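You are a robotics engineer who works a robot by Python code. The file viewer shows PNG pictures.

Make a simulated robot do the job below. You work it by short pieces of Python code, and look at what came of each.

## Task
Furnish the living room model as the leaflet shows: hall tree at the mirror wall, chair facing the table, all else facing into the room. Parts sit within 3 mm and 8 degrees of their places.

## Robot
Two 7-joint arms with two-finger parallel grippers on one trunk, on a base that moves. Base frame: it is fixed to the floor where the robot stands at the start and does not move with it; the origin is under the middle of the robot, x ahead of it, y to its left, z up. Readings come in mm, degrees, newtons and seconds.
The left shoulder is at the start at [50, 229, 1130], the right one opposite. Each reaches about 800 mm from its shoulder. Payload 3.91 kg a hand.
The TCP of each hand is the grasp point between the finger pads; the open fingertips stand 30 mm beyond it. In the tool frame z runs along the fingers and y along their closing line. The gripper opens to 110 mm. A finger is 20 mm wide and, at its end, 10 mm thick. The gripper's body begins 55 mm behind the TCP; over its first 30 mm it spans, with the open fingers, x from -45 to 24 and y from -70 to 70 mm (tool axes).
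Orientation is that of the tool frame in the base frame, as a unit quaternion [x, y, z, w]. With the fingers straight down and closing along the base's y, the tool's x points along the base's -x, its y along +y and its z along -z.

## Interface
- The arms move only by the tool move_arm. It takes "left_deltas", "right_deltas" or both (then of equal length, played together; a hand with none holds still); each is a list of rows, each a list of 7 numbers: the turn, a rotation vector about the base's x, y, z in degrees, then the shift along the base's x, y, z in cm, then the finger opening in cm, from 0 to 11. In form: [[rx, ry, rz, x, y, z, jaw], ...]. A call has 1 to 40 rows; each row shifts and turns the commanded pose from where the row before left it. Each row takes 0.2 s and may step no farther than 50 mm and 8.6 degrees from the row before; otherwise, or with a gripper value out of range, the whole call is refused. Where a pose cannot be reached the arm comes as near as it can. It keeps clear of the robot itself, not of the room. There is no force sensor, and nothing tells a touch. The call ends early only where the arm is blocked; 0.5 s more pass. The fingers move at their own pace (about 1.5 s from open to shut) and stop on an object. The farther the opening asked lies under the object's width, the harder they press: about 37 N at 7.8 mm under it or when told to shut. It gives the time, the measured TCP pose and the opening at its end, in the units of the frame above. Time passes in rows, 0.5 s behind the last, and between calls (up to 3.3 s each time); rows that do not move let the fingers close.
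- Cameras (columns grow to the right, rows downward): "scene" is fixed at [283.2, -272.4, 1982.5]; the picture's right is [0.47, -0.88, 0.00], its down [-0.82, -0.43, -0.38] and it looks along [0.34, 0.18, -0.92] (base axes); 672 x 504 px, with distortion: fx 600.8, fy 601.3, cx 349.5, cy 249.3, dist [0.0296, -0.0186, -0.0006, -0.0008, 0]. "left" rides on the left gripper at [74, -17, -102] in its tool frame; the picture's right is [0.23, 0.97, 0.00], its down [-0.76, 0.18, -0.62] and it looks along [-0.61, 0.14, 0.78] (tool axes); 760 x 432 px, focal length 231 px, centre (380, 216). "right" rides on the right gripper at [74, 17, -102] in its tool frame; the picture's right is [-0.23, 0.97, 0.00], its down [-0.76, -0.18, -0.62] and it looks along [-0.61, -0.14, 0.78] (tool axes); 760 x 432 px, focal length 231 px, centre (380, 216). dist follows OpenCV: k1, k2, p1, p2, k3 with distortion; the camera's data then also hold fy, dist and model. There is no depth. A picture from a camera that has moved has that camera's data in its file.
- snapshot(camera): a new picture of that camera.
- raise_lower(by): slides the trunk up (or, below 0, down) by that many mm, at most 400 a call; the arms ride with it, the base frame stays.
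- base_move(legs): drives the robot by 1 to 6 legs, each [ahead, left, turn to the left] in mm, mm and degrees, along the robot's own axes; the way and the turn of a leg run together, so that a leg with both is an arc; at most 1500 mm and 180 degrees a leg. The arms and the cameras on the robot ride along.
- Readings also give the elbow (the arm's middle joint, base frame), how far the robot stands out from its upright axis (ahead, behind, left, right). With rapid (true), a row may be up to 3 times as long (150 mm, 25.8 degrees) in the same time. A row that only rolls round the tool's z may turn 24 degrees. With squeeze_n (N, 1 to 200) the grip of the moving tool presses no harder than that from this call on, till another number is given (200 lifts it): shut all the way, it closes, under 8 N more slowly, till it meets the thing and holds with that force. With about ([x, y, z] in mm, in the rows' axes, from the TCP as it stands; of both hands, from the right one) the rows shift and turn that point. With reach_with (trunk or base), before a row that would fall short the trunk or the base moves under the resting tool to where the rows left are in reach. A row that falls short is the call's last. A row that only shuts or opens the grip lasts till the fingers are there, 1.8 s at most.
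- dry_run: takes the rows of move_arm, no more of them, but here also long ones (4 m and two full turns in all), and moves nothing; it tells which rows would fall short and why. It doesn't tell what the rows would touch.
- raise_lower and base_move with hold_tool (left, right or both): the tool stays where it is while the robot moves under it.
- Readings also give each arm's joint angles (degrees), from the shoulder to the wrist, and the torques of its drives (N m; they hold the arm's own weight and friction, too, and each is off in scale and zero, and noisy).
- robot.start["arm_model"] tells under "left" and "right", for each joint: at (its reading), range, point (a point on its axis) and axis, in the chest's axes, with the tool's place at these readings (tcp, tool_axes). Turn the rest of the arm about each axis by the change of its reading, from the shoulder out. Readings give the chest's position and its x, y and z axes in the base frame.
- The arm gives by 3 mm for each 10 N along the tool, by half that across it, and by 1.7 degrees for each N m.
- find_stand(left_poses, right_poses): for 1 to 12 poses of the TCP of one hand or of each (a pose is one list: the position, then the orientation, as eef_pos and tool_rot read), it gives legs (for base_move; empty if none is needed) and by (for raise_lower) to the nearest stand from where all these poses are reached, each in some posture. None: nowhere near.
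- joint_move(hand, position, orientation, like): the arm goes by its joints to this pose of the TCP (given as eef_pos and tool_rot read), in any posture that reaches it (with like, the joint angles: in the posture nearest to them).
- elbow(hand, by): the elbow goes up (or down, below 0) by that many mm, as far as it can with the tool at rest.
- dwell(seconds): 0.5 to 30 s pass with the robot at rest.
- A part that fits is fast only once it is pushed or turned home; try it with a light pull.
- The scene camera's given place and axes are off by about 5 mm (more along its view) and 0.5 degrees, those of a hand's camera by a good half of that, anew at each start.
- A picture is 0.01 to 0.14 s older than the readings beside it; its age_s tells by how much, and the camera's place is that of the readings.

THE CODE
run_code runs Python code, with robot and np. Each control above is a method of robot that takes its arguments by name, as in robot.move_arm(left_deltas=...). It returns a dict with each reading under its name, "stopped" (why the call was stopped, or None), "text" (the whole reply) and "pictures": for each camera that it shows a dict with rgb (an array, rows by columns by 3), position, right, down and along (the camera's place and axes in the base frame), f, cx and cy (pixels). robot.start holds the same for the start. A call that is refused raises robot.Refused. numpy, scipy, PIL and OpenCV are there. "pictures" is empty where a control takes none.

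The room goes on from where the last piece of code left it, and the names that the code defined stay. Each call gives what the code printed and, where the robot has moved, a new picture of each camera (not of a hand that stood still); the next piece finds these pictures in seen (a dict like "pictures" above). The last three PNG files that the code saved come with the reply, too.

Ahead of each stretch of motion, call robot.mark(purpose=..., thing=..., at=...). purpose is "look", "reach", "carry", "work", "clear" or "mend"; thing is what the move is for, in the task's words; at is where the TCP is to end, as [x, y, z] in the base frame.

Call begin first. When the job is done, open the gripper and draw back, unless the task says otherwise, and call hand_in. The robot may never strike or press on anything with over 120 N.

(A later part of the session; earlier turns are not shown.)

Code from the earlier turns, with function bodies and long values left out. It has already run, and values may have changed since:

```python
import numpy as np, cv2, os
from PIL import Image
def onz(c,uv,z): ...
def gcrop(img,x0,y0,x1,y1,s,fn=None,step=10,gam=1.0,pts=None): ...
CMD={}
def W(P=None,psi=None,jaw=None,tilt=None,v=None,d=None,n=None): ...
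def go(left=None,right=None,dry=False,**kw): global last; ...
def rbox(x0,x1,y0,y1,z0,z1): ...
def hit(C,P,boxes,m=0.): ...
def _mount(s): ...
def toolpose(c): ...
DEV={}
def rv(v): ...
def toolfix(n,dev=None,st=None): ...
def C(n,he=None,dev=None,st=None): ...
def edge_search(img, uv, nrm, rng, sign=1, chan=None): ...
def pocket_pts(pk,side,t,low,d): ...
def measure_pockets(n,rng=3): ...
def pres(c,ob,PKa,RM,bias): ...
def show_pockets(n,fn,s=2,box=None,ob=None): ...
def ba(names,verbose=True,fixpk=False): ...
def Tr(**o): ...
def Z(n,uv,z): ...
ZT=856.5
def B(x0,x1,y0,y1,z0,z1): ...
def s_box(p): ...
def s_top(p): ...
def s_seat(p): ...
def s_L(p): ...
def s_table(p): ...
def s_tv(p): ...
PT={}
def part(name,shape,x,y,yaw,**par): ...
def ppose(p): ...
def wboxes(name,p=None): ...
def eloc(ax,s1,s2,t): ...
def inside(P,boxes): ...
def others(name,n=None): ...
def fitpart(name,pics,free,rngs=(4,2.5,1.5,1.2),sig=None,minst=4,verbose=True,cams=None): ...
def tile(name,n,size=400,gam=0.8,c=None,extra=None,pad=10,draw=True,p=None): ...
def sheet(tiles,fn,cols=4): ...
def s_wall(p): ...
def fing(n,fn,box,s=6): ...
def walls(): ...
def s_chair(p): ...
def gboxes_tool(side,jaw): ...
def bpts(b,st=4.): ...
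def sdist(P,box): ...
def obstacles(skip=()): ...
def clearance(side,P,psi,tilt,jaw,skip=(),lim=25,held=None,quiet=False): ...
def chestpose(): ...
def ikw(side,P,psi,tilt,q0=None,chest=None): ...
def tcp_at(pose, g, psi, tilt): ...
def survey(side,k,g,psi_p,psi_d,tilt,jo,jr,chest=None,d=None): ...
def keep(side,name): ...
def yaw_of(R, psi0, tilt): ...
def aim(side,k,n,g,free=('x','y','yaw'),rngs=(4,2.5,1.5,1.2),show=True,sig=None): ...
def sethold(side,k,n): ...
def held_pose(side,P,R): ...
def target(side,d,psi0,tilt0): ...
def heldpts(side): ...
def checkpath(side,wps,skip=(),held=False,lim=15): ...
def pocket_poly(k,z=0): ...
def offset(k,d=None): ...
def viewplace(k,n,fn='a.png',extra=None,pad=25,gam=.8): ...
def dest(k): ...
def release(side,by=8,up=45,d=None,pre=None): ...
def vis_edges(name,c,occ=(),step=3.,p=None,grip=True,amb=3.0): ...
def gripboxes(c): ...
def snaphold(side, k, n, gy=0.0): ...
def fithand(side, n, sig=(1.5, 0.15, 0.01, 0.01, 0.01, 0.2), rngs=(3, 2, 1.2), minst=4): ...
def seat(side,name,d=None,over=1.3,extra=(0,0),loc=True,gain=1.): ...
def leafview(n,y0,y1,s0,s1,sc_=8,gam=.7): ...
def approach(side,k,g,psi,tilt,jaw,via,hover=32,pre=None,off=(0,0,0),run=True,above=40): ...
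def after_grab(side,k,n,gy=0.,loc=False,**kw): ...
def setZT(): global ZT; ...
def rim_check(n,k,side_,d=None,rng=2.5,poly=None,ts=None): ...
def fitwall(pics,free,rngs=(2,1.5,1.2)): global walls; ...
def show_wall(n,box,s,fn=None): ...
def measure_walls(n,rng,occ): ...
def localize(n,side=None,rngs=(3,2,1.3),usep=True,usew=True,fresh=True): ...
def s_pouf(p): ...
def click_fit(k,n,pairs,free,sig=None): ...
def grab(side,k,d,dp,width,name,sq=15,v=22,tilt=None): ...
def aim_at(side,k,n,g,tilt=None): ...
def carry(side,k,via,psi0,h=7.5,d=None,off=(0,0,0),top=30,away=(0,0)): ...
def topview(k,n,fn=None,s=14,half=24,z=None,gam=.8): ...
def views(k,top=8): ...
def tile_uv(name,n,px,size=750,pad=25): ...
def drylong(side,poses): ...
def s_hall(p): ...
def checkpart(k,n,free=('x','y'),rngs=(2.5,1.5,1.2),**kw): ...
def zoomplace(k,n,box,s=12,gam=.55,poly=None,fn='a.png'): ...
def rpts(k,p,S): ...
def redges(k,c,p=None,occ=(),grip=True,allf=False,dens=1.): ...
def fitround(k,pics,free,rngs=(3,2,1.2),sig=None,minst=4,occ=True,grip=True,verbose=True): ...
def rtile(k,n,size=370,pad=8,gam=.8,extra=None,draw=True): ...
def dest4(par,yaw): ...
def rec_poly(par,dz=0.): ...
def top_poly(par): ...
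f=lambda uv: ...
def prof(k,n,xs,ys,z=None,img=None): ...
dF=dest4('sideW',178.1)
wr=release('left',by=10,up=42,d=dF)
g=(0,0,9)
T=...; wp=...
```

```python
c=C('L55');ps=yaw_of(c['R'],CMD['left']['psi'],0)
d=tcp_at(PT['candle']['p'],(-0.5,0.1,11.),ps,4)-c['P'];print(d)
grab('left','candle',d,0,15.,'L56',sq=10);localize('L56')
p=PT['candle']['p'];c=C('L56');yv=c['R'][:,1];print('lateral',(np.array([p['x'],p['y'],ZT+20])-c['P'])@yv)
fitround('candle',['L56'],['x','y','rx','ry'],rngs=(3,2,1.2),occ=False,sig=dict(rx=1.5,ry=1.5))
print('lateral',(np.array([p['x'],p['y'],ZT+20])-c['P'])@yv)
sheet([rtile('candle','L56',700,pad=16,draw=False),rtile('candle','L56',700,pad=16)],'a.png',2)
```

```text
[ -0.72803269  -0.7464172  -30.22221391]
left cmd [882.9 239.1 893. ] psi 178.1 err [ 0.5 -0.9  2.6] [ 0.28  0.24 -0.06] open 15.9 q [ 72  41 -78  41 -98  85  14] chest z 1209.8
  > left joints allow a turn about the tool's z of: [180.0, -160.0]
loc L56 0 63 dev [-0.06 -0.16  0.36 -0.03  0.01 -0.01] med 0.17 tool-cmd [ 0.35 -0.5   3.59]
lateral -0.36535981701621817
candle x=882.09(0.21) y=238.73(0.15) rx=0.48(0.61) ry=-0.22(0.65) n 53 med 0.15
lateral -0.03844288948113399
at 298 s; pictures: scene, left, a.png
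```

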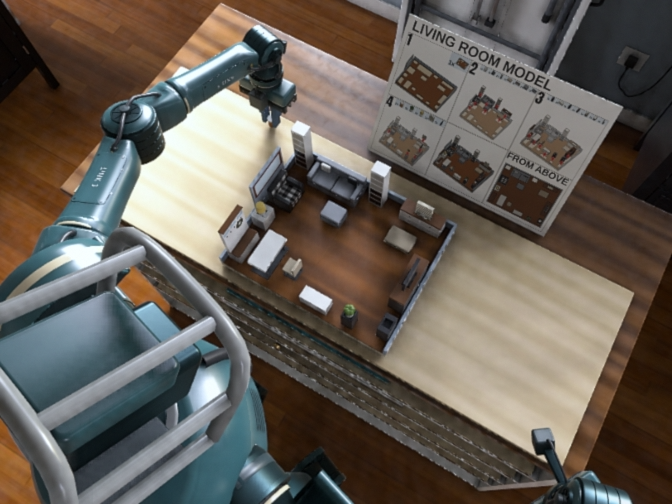

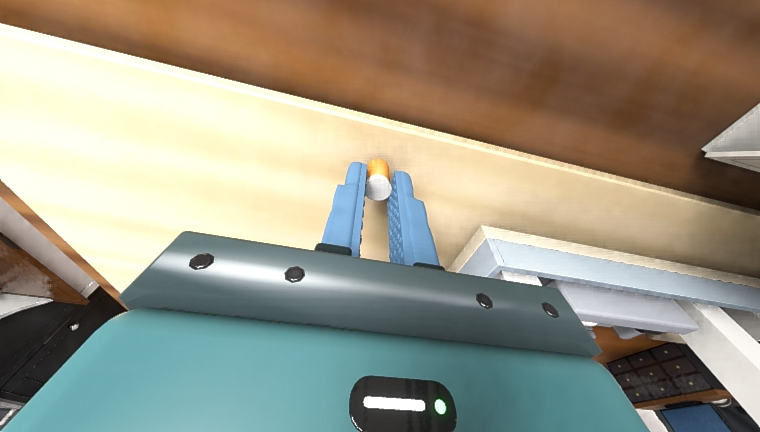

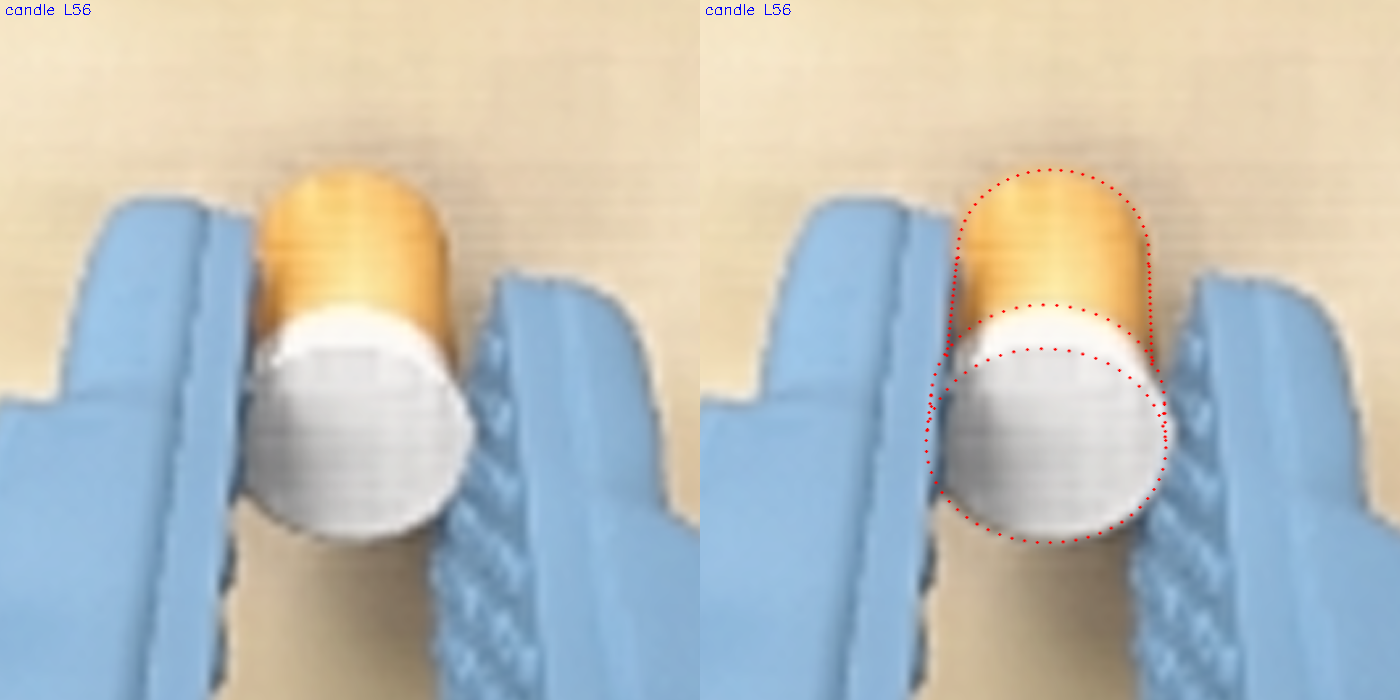

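```python
p.update(rx=0.,ry=0.);fitround('candle',['L56'],['x','y'],rngs=(1.5,1.2),occ=False);sethold('left','candle','L56')
dC=dest4('spkB',p['yaw'])
wp,T=carry('left','candle',[W(d=(0,0,12),v=12),W((881,238,970),v=40),W((868,222,1040)),W((830,165,1066)),W((740,35,1060)),W((600,-165,1030))],178.1,h=9,d=dC,off=(0.,-0.5,1.5),top=24)
robot.mark(purpose='carry',thing='candle',at=[float(x) for x in T])
w=checkpath('left',wp,skip=['candle'],held=True)
assert all(v[0]>12 for k,v in w.items() if k not in('spkB','mat'))
go(left=wp); keep('left','L57'); localize('L57','left'); offset('candle',dC)
sheet([rtile('candle','L57',750,pad=26,draw=False,gam=.55),rtile('candle','L57',750,pad=26,gam=.55,extra=[rec_poly('spkB'),top_poly('spkB')])],'a.png',2)
sheet([topview('spkB','L57',s=18,half=24,gam=.5)],'b.png',1)
```

```text
candle x=882.02(0.12) y=238.65(0.11) n 53 med 0.20
in hand [ 1.88  0.14 41.77] part axes in tool [179.5  -3.1  -6.7]
target [ 580.2 -194.8  959.3] 178.0 4.28
path 24 rows [('mat', (2.3, 'held', 1)), ('spkB', (2.7, 'held', 24))]
24 rows every row is in reach
path 24 rows [('mat', (2.3, 'held', 1)), ('spkB', (2.7, 'held', 24))]
left cmd [ 580.2 -194.8  968.3] psi 178.0 err [-1.8 -0.6  0.9] [ 0.27 -0.05  0.06] open 15.9 q [ 79   4 -86  88 -97  92  97] chest z 1211.2
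  > left joints allow a turn about the tool's z of: [270.0, -80.0]
loc L57 0 4 dev [-0.01 -0.39  0.06 -0.01  0.   -0.  ] med 0.13 tool-cmd [-1.35  0.1   1.63]
candle off [-1.35  0.79  9.13] yaw -0.02 tilt -0.00 0.01
at 303 s; pictures: scene, left, a.png, b.png
```

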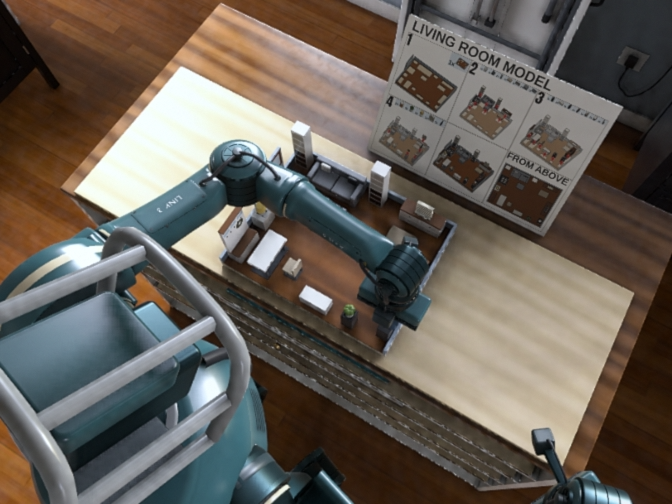

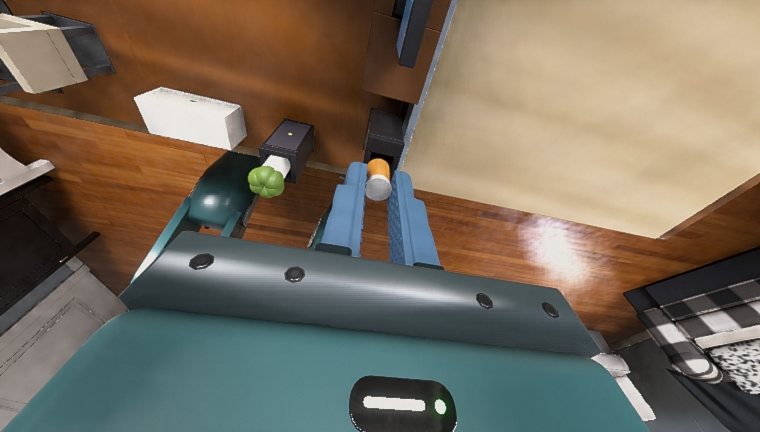

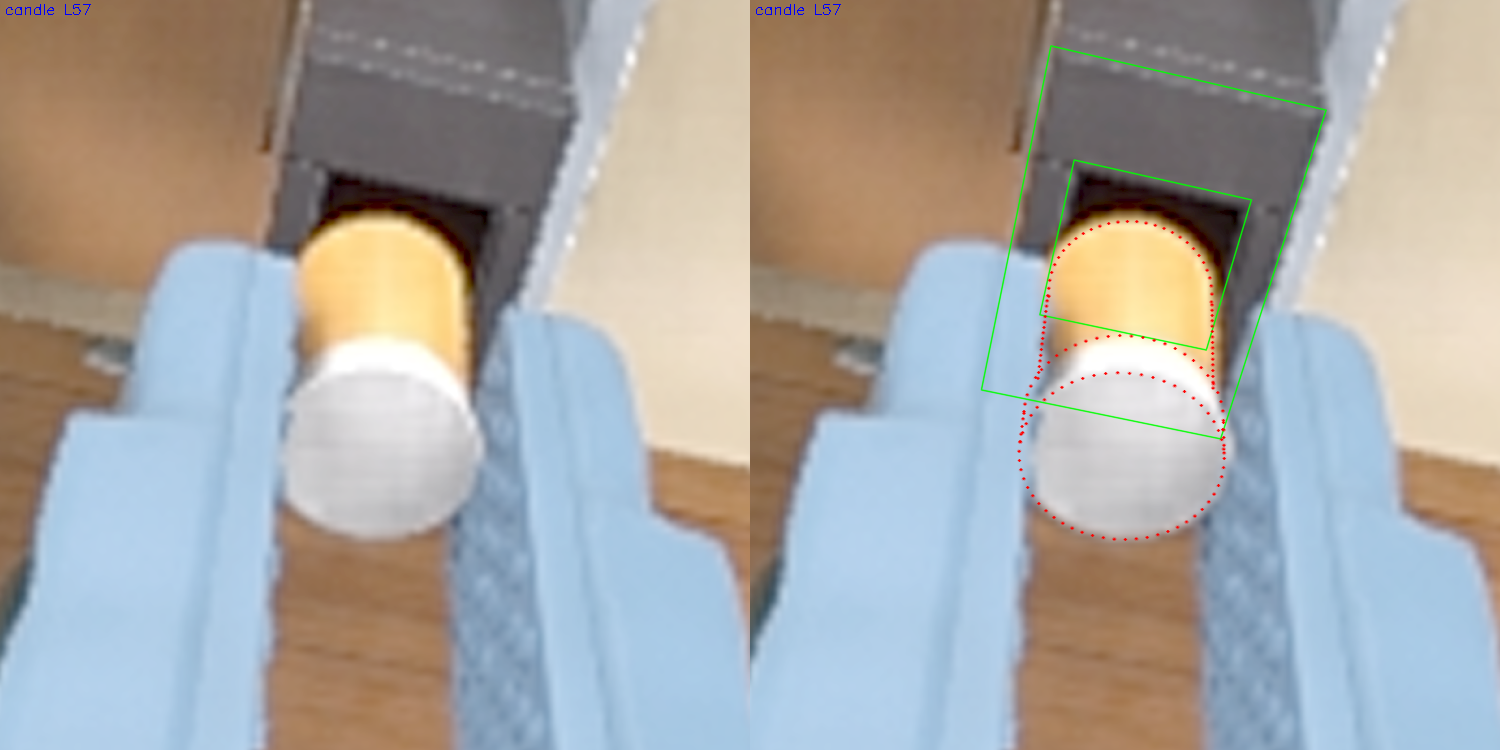

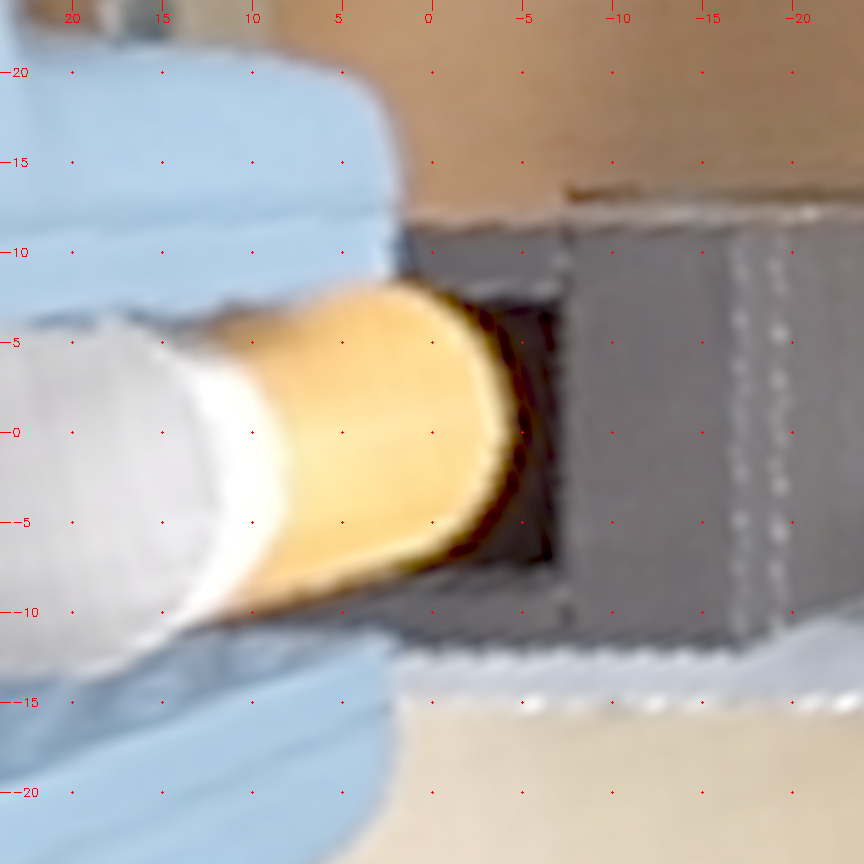

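```python
p=PT['candle']['p'];dC.update(x=p['x']+.5,y=p['y']-.65)
seat('left','L58',d=dC,over=1.1,gain=.9)
sheet([rtile('candle','L58',750,pad=26,draw=False,gam=.55),rtile('candle','L58',750,pad=26,gam=.55,extra=[rec_poly('spkB'),top_poly('spkB')])],'a.png',2)
```

```text
left cmd [ 580.7 -195.4  958. ] psi 178.0 err [0.3 0.9 3.1] [ 0.27 -0.05  0.06] open 16.3 q [ 78   4 -87  87 -98  91  97] chest z 1211.2
  > left joints allow a turn about the tool's z of: [260.0, -80.0]
loc L58 0 3 dev [-0.01 -0.33  0.06 -0.01  0.   -0.  ] med 0.12 tool-cmd [0.56 0.57 3.89]
candle off [1.91 0.58 1.16] yaw 0.02 tilt 0.07 -0.06
at 305 s; pictures: scene, left, a.png
```

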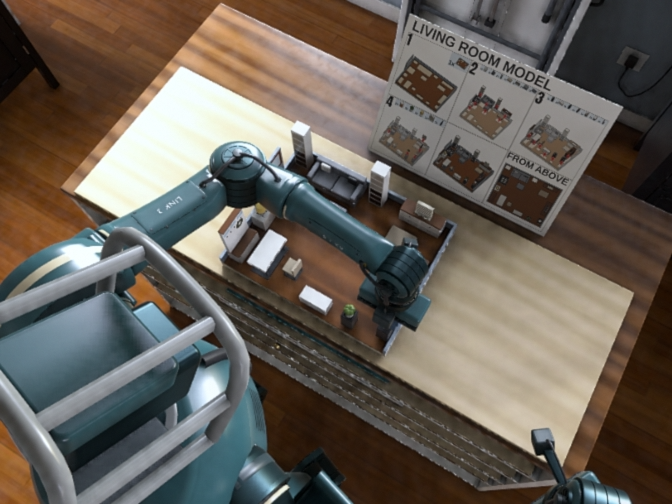

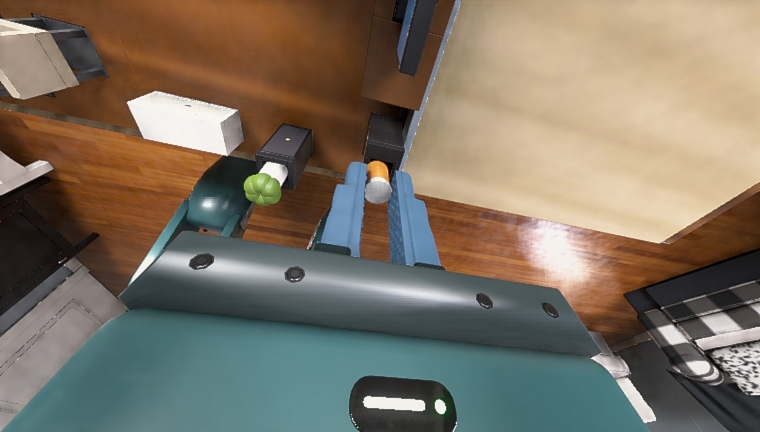

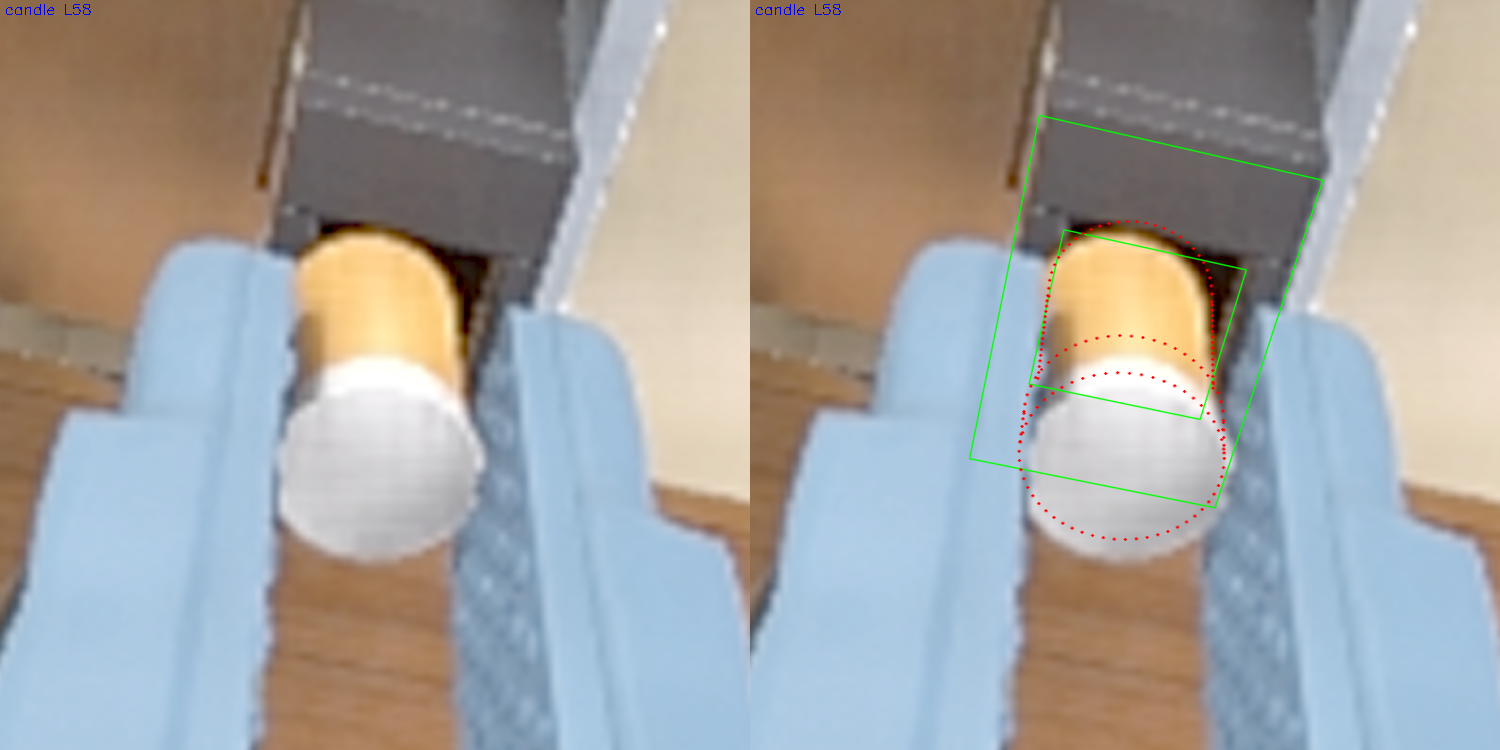

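```python
keep('left','L58b');DEV['L58b']=DEV['L58'].copy()
c=C('L58');zt=rec_poly('spkB')[0,2]
print(rec_poly('spkB').round(2))
for px in [(314,214),(496,255)]: print(onz(c,tile_uv('candle','L58',px,750,26),zt).round(2))
p=PT['candle']['p'];p0=dict(p);print({k:round(float(v),2) for k,v in p.items()})
p.update(z=p['z']+3,y=p['y']+.8,rx=2.)
fitround('candle',['L58','L58b'],['x','y','z','rx','ry'],rngs=(2.5,1.5,1.2),occ=False,sig=dict(x=1,y=2,z=2,rx=4,ry=2))
sheet([rtile('candle','L58b',750,pad=16,draw=False,gam=.7),rtile('candle','L58b',750,pad=16,gam=.7)],'a.png',2)
sheet([topview('spkB','L58',s=18,half=24,gam=.5)],'b.png',1)
```

```text
[[ 571.22 -187.1   923.76]
 [ 587.22 -187.64  923.76]
 [ 586.68 -203.63  923.76]
 [ 570.69 -203.1   923.76]]
[[ 588.62 -187.46  923.76]]
[[ 588.03 -203.32  923.76]]
{'x': 580.01, 'y': -194.65, 'z': 920.13, 'yaw': 0.02, 'rx': 0.07, 'ry': -0.06, 'D': 16.2, 'W': 16.2, 'H': 24.7, 'r': 7.29, 'h1': 19.5, 'r2': 8.1}
candle x=580.49(0.42) y=-193.66(0.17) z=923.94(0.67) rx=2.96(0.48) ry=1.15(0.52) n 111 med 0.20
at 305 s; pictures: a.png, b.png
```

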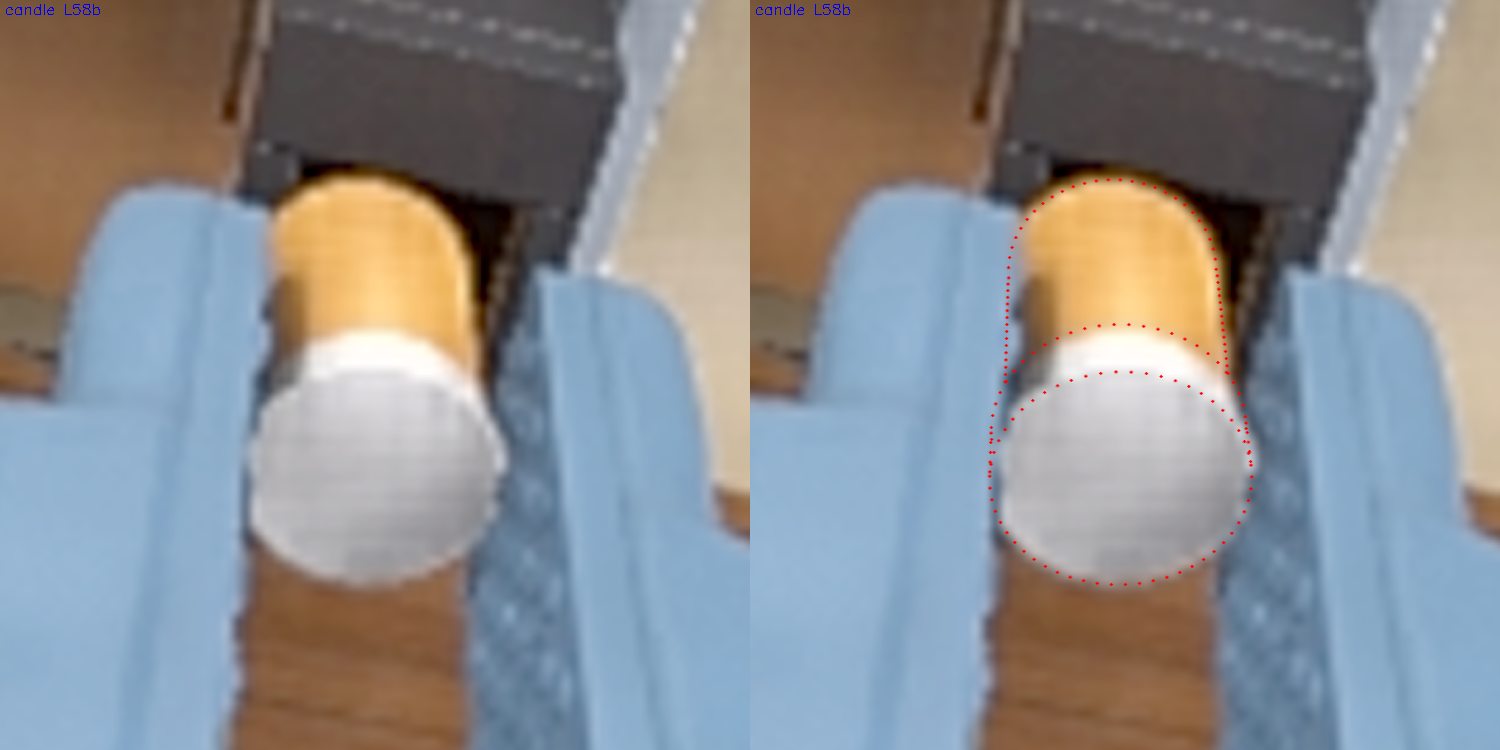

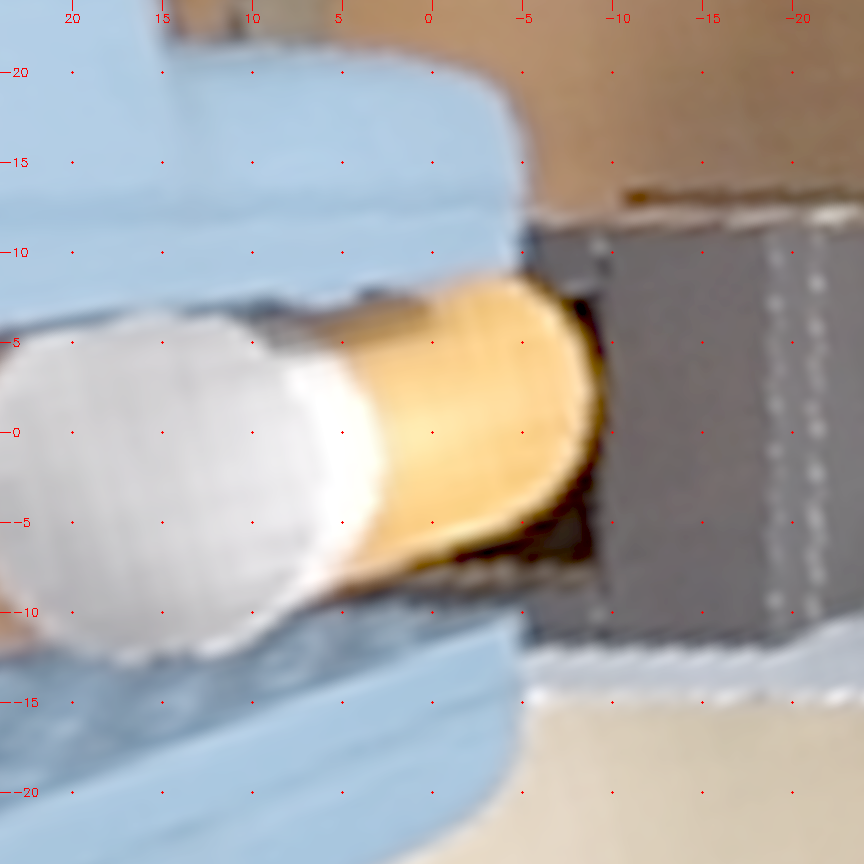

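```python
sethold('left','candle','L58')
robot.mark(purpose='mend',thing='candle',at=[float(x) for x in CMD['left']['P']+[0,-1.7,-4]])
go(left=[W(d=(0,0,3.8)),W(d=(-0.1,-1.7,0)),W(n=1)]);keep('left','L59');localize('L59','left')
print({k:round(float(v),2) for k,v in p.items()})
fitround('candle',['L59'],['x','y','rx'],rngs=(1.5,1.2),occ=False,sig=dict(x=.5,y=.5,rx=1))
sheet([topview('spkB','L59',s=18,half=24,gam=.5),cv2.resize(rtile('candle','L59',750,pad=16,gam=.7),(864,864))],'b.png',2)
```

```text
in hand [ 2.04 -0.89 37.94] part axes in tool [-177.4    3.3    4.7]
left cmd [ 580.6 -197.1  961.8] psi 178.0 err [-0.5  1.2  1. ] [ 0.38  0.07 -0.06] open 15.9 q [ 78   4 -87  87 -98  91  97] chest z 1211.1
  > left joints allow a turn about the tool's z of: [260.0, -80.0]
loc L59 0 4 dev [-0.   -0.07  0.01 -0.    0.   -0.  ] med 0.04 tool-cmd [-0.05  0.98  0.99]
{'x': 579.72, 'y': -194.89, 'z': 924.85, 'yaw': -0.03, 'rx': 3.04, 'ry': 1.23, 'D': 16.2, 'W': 16.2, 'H': 24.7, 'r': 7.29, 'h1': 19.5, 'r2': 8.1}
candle x=579.17(0.11) y=-194.92(0.19) rx=3.33(0.62) n 54 med 0.19
at 305 s; pictures: scene, b.png
```

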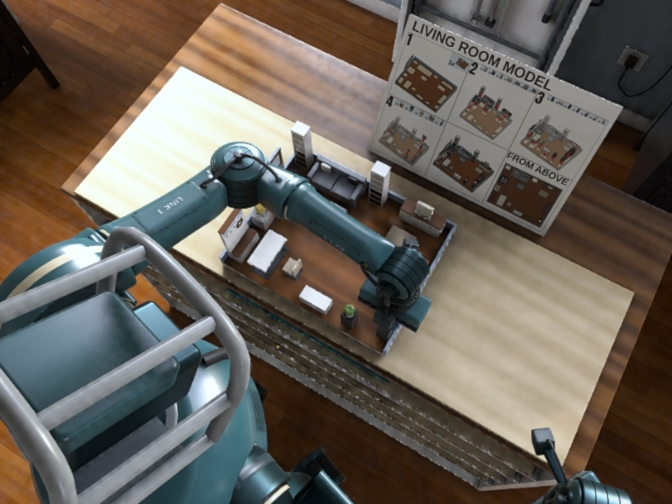

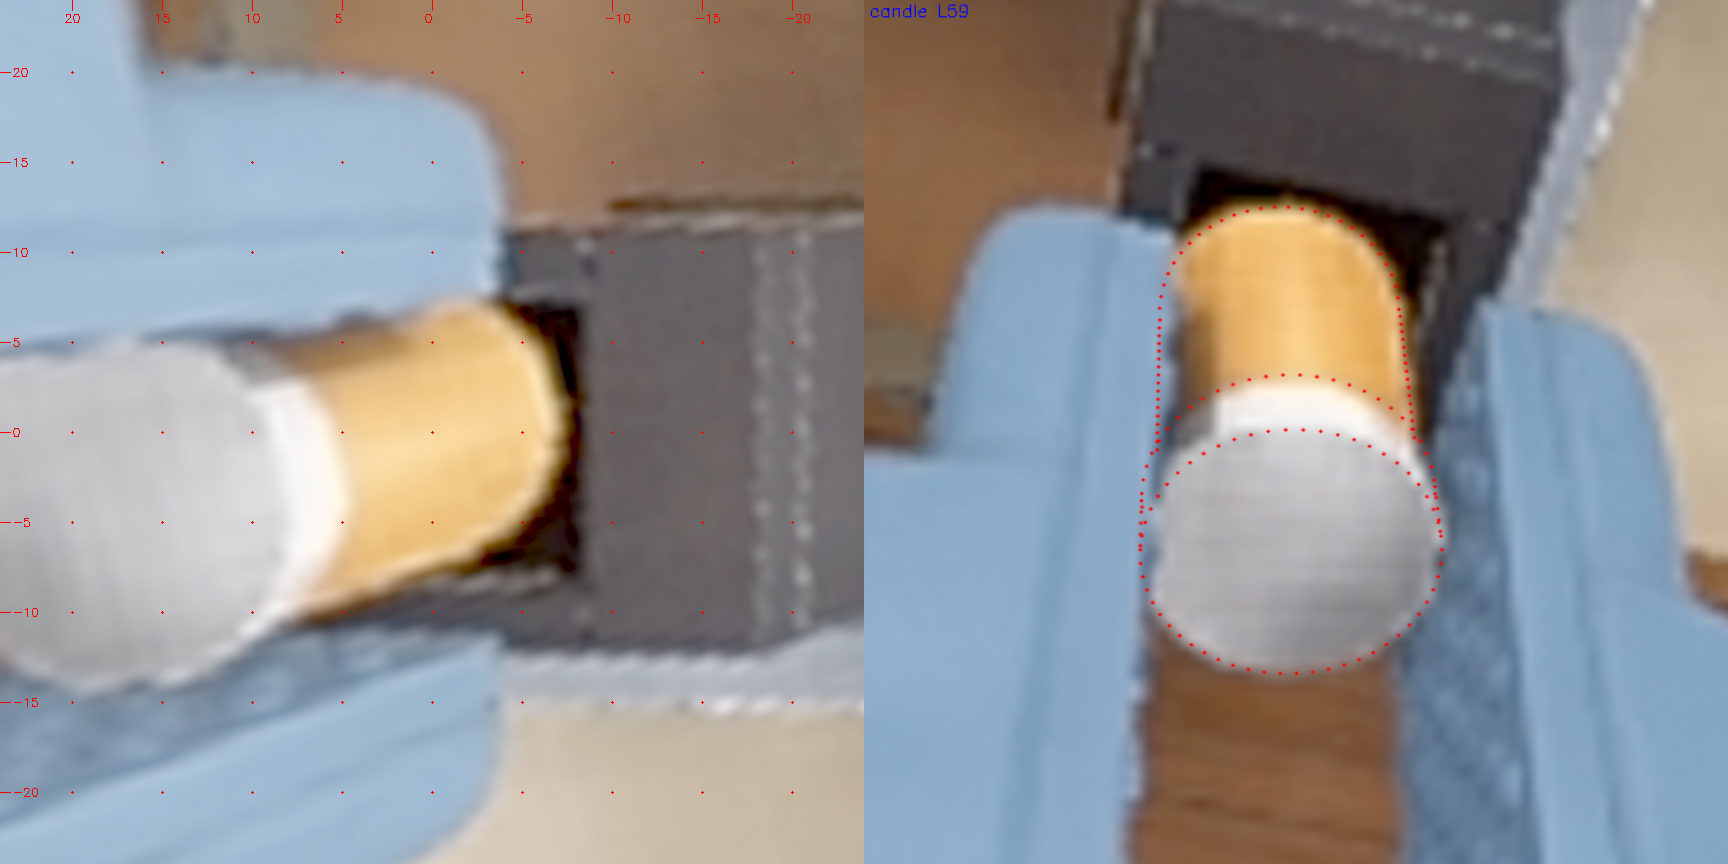

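```python
sethold('left','candle','L59')
go(left=[W(d=(0,-0.8,-0.3)),W(d=(0,0,-0.7)),W(n=1)]);keep('left','L60');localize('L60','left')
print({k:round(float(v),2) for k,v in p.items()})
sheet([topview('spkB','L60',s=18,half=24,gam=.5),cv2.resize(rtile('candle','L60',750,pad=16,gam=.7),(864,864))],'b.png',2)
```

```text
in hand [ 1.49 -0.84 37.98] part axes in tool [-177.1    3.3    4.7]
left cmd [ 580.6 -197.9  960.8] psi 178.0 err [-0.1 -0.5 -0.4] [ 0.38 -0.05 -0.06] open 15.9 q [ 78   4 -87  86 -98  91  97] chest z 1211.2
  > left joints allow a turn about the tool's z of: [260.0, -80.0]
loc L60 0 3 dev [-0.01 -0.22  0.03 -0.    0.   -0.  ] med 0.06 tool-cmd [-0.17  0.29 -0.06]
{'x': 579.08, 'y': -196.45, 'z': 922.79, 'yaw': -0.04, 'rx': 3.27, 'ry': 1.19, 'D': 16.2, 'W': 16.2, 'H': 24.7, 'r': 7.29, 'h1': 19.5, 'r2': 8.1}
at 306 s; pictures: scene, b.png
```

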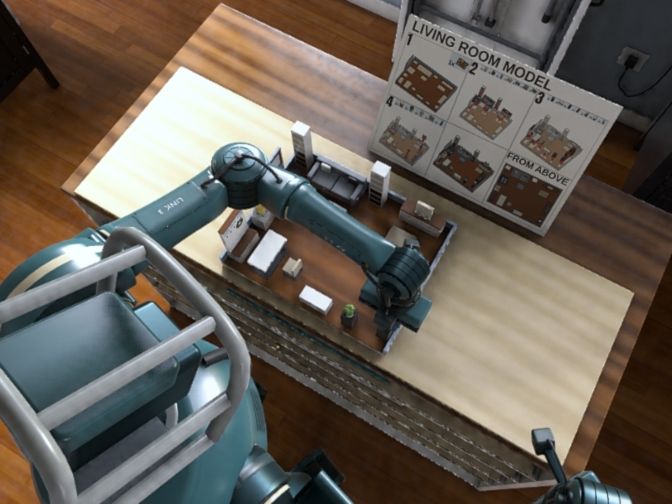

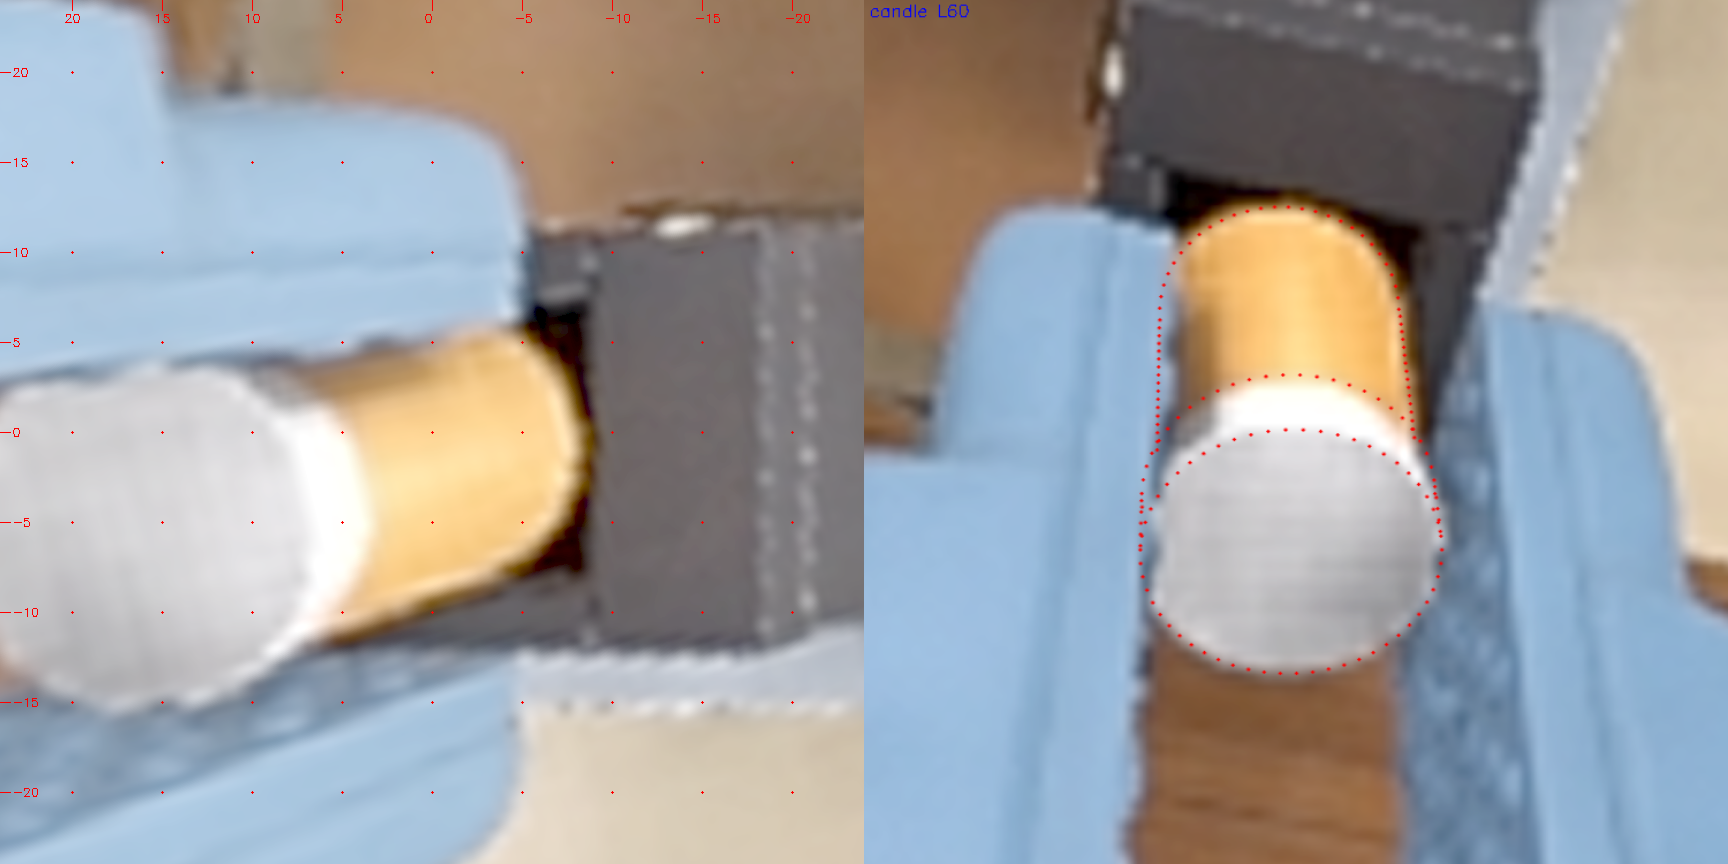

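```python
go(left=[W(d=(0,0.5,-1.2)),W(d=(0,0.1,-4.4),n=2),W(n=1)]);keep('left','L61');localize('L61','left')
print({k:round(float(v),2) for k,v in p.items()})
sheet([topview('spkB','L61',s=18,half=24,gam=.5),cv2.resize(rtile('candle','L61',750,pad=16,gam=.7),(864,864))],'b.png',2)
```

```text
left cmd [ 580.6 -197.3  955.2] psi 178.0 err [-2.4 -0.2  1.1] [ 0.38 -0.16 -0.06] open 15.9 q [ 78   4 -87  86 -98  91  97] chest z 1211.3
  > left joints allow a turn about the tool's z of: [260.0, -80.0]
loc L61 0 4 dev [-0.01 -0.3   0.05 -0.01 -0.   -0.  ] med 0.07 tool-cmd [-1.56 -0.06  2.16]
{'x': 577.79, 'y': -196.22, 'z': 919.41, 'yaw': -0.05, 'rx': 3.24, 'ry': 1.05, 'D': 16.2, 'W': 16.2, 'H': 24.7, 'r': 7.29, 'h1': 19.5, 'r2': 8.1}
at 307 s; pictures: scene, left, b.png
```

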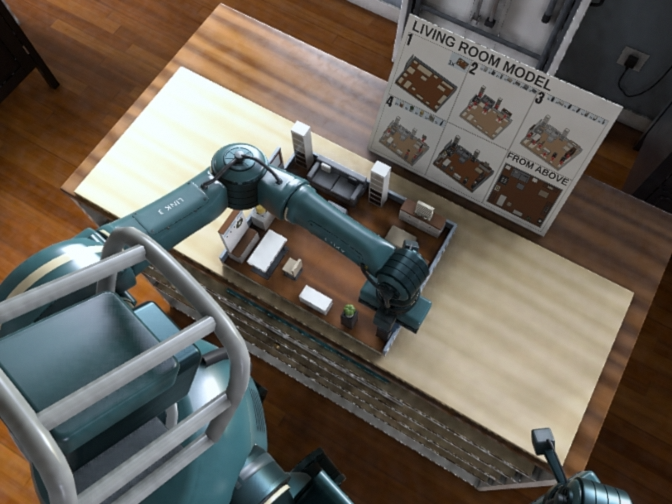

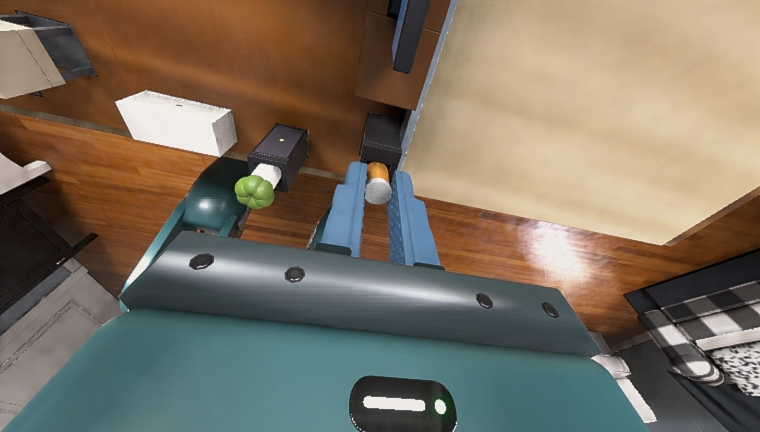

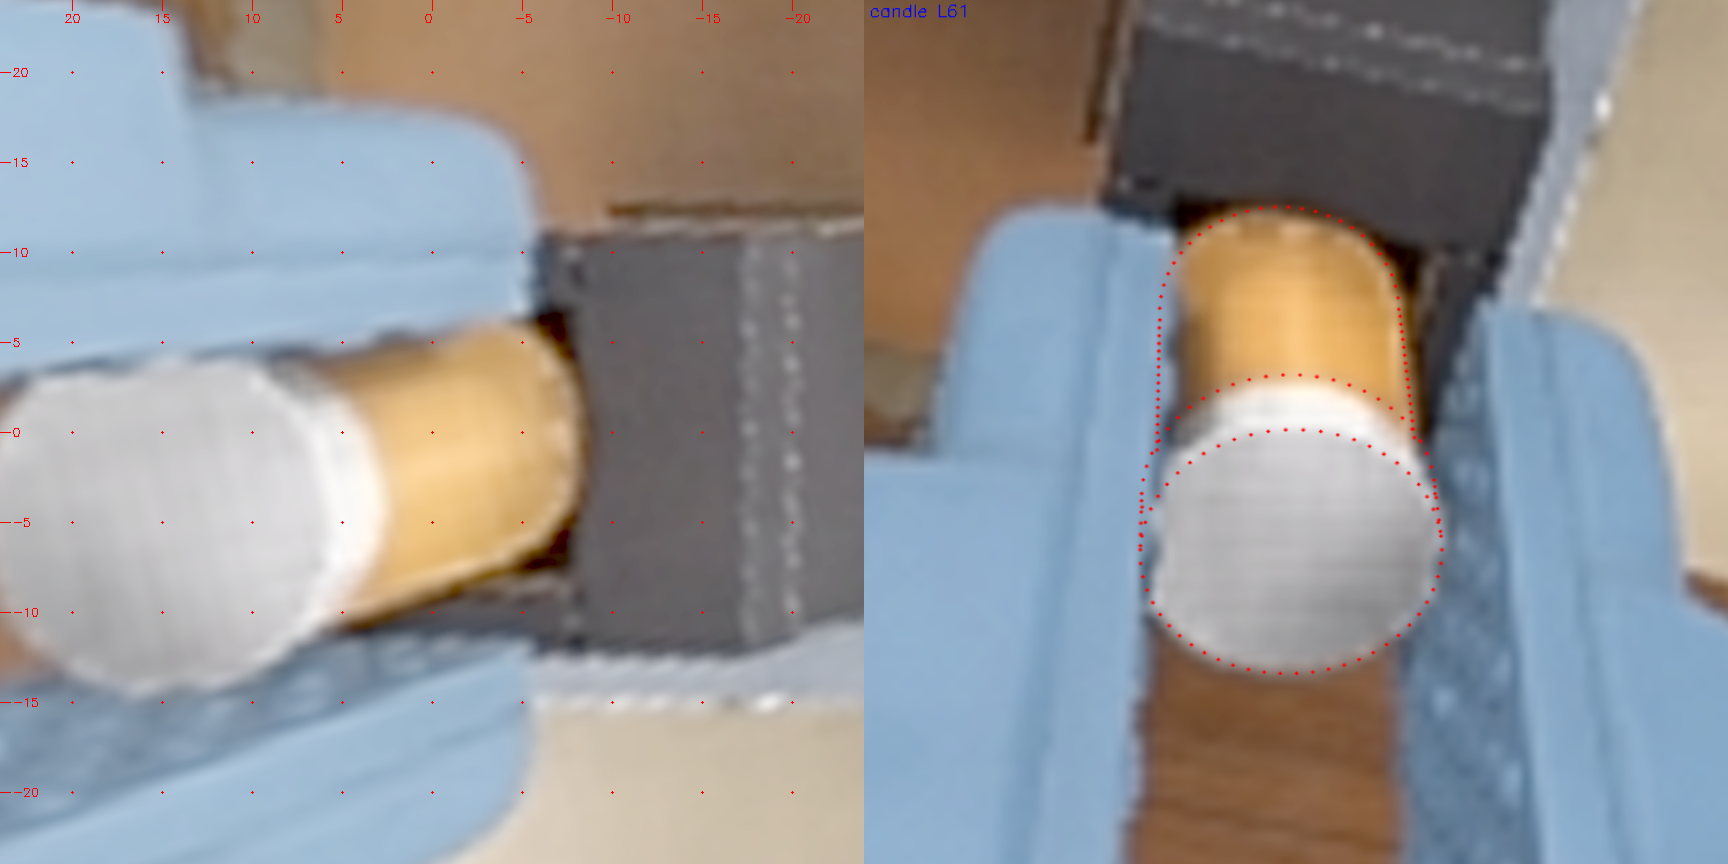

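```python
dC=dest4('spkB',0.)
wr=release('left',by=10,up=45,d=dC);PT['candle']['p'].update(dC)
go(left=wr);keep('left','L62');localize('L62')
sheet([topview('spkB','L62',s=18,half=24,gam=.5),cv2.resize(rtile('candle','L62',750,pad=16,gam=.7,extra=[rec_poly('spkB')]),(864,864))],'b.png',2)
```

```text
left cmd [ 580.6 -197.3 1000.2] psi 178.0 err [-1.6  0.4 -0.1] [0.16 0.07 0.06] open 25.8 q [ 82   4 -84  88 -94  95  98] chest z 1211.2
  > left joints allow a turn about the tool's z of: [270.0, -80.0]
loc L62 0 37 dev [-0.32 -0.71  0.3  -0.02  0.01 -0.  ] med 0.08 tool-cmd [-1.32 -0.37  0.6 ]
at 308 s; pictures: scene, left, b.png
```

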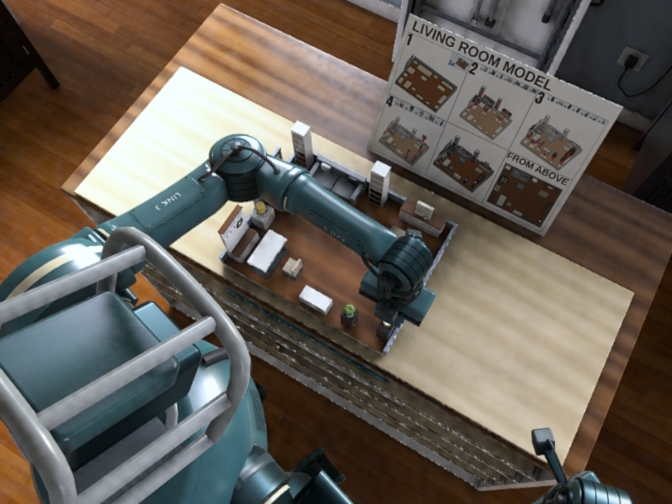

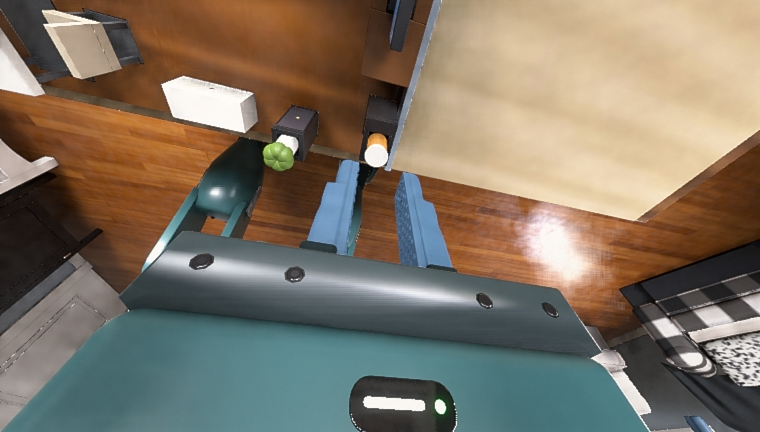

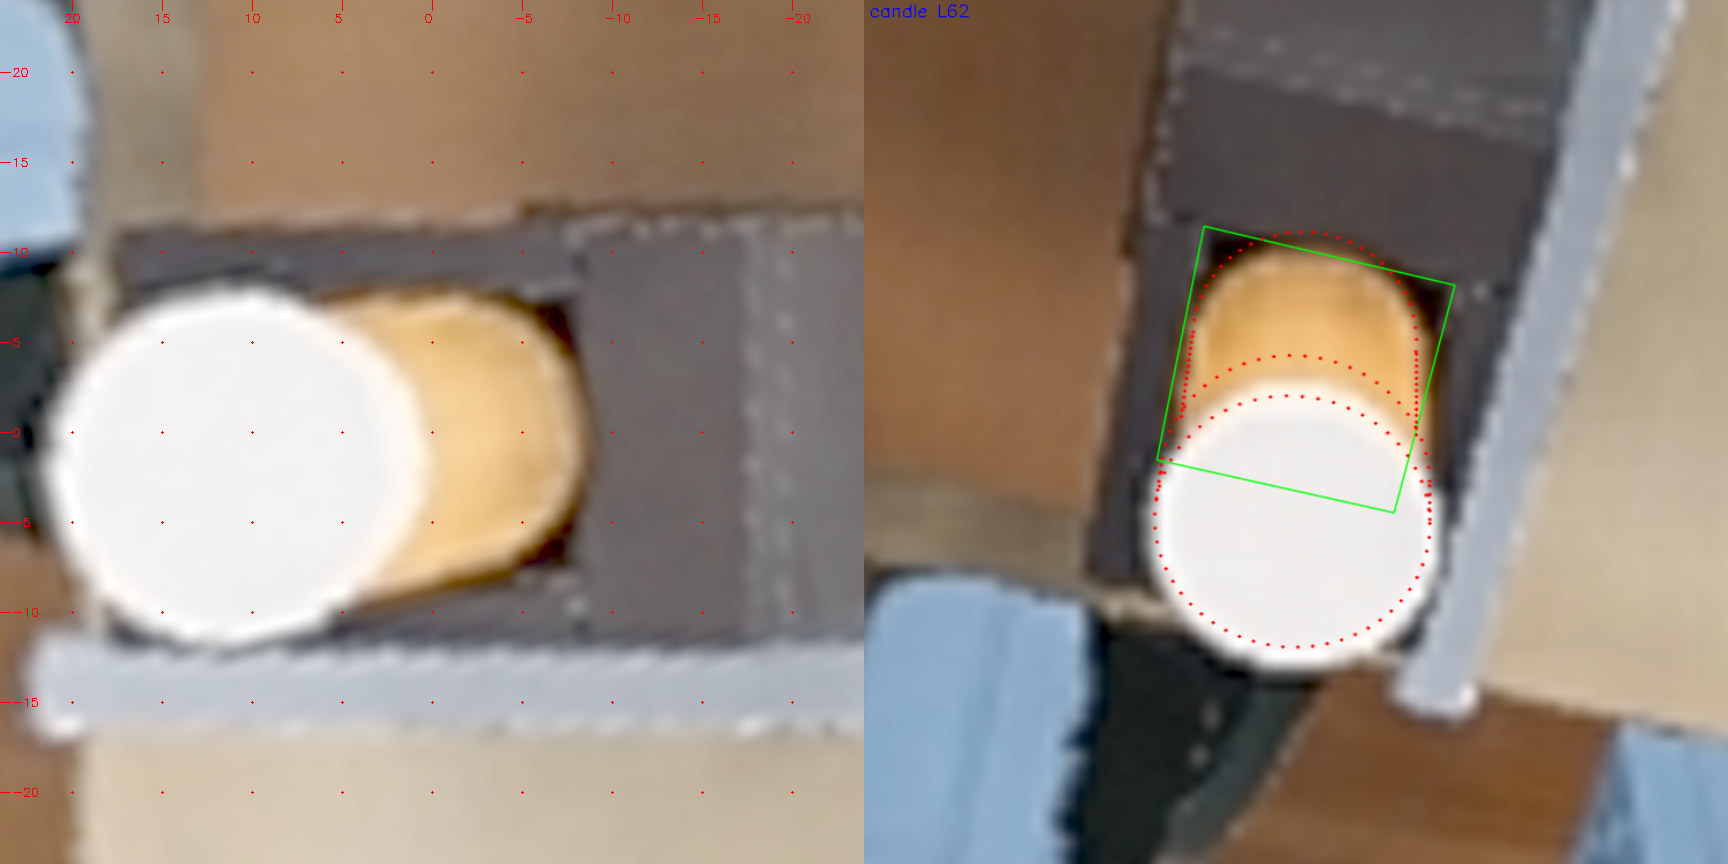

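```python
robot.mark(purpose='clear',thing='candle',at=[560.,330.,1090.])
w1=[W((590,-150,1030),jaw=35),W((600,-60,1045),jaw=50)];checkpath('left',w1);go(left=w1);keep('left','L63');localize('L63')
w2=[W((592,30,1080),jaw=60),W((560,330,1090),jaw=80,tilt=0)];checkpath('left',w2);go(left=w2,dry=True);go(left=w2);keep('left','L64')
sheet([rtile('candle','L63',600,pad=18,gam=.7,draw=dr,extra=[rec_poly('spkB')] if dr else None) for dr in (False,True)]+[rtile('plant','L63',600,pad=18,gam=.7,draw=dr,extra=[rec_poly('spkS')] if dr else None) for dr in (False,True)],'a.png',2)
S=robot.snapshot(camera='scene')['pictures']['scene']['rgb']
Image.fromarray(gcrop(S,205,110,475,365,5,None,50,.8)).save('b.png')
```

```text
path 5 rows []
left cmd [ 600.  -60. 1045.] psi 178.0 err [-1.9  1.5  0. ] [0.27 0.07 0.06] open 50.3 q [ 84  29 -78 111 -88 100  97] chest z 1211.2
  > left joints allow a turn about the tool's z of: [260.0, -70.0]
loc L63 0 30 dev [-0.43 -0.4   0.07 -0.03  0.01  0.01] med 0.10 tool-cmd [-2.39  1.77  1.17]
path 10 rows []
10 rows every row is in reach
left cmd [ 560.  330. 1090.] psi 178.0 err [-2.6  0.4  1.5] [-0.11  0.12 -0.16] open 79.8 q [ 85 113 -70 133 -78 100  36] chest z 1211.6
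  > left joints allow a turn about the tool's z of: [210.0, -140.0]
at 312 s; pictures: scene, left, a.png, b.png
```

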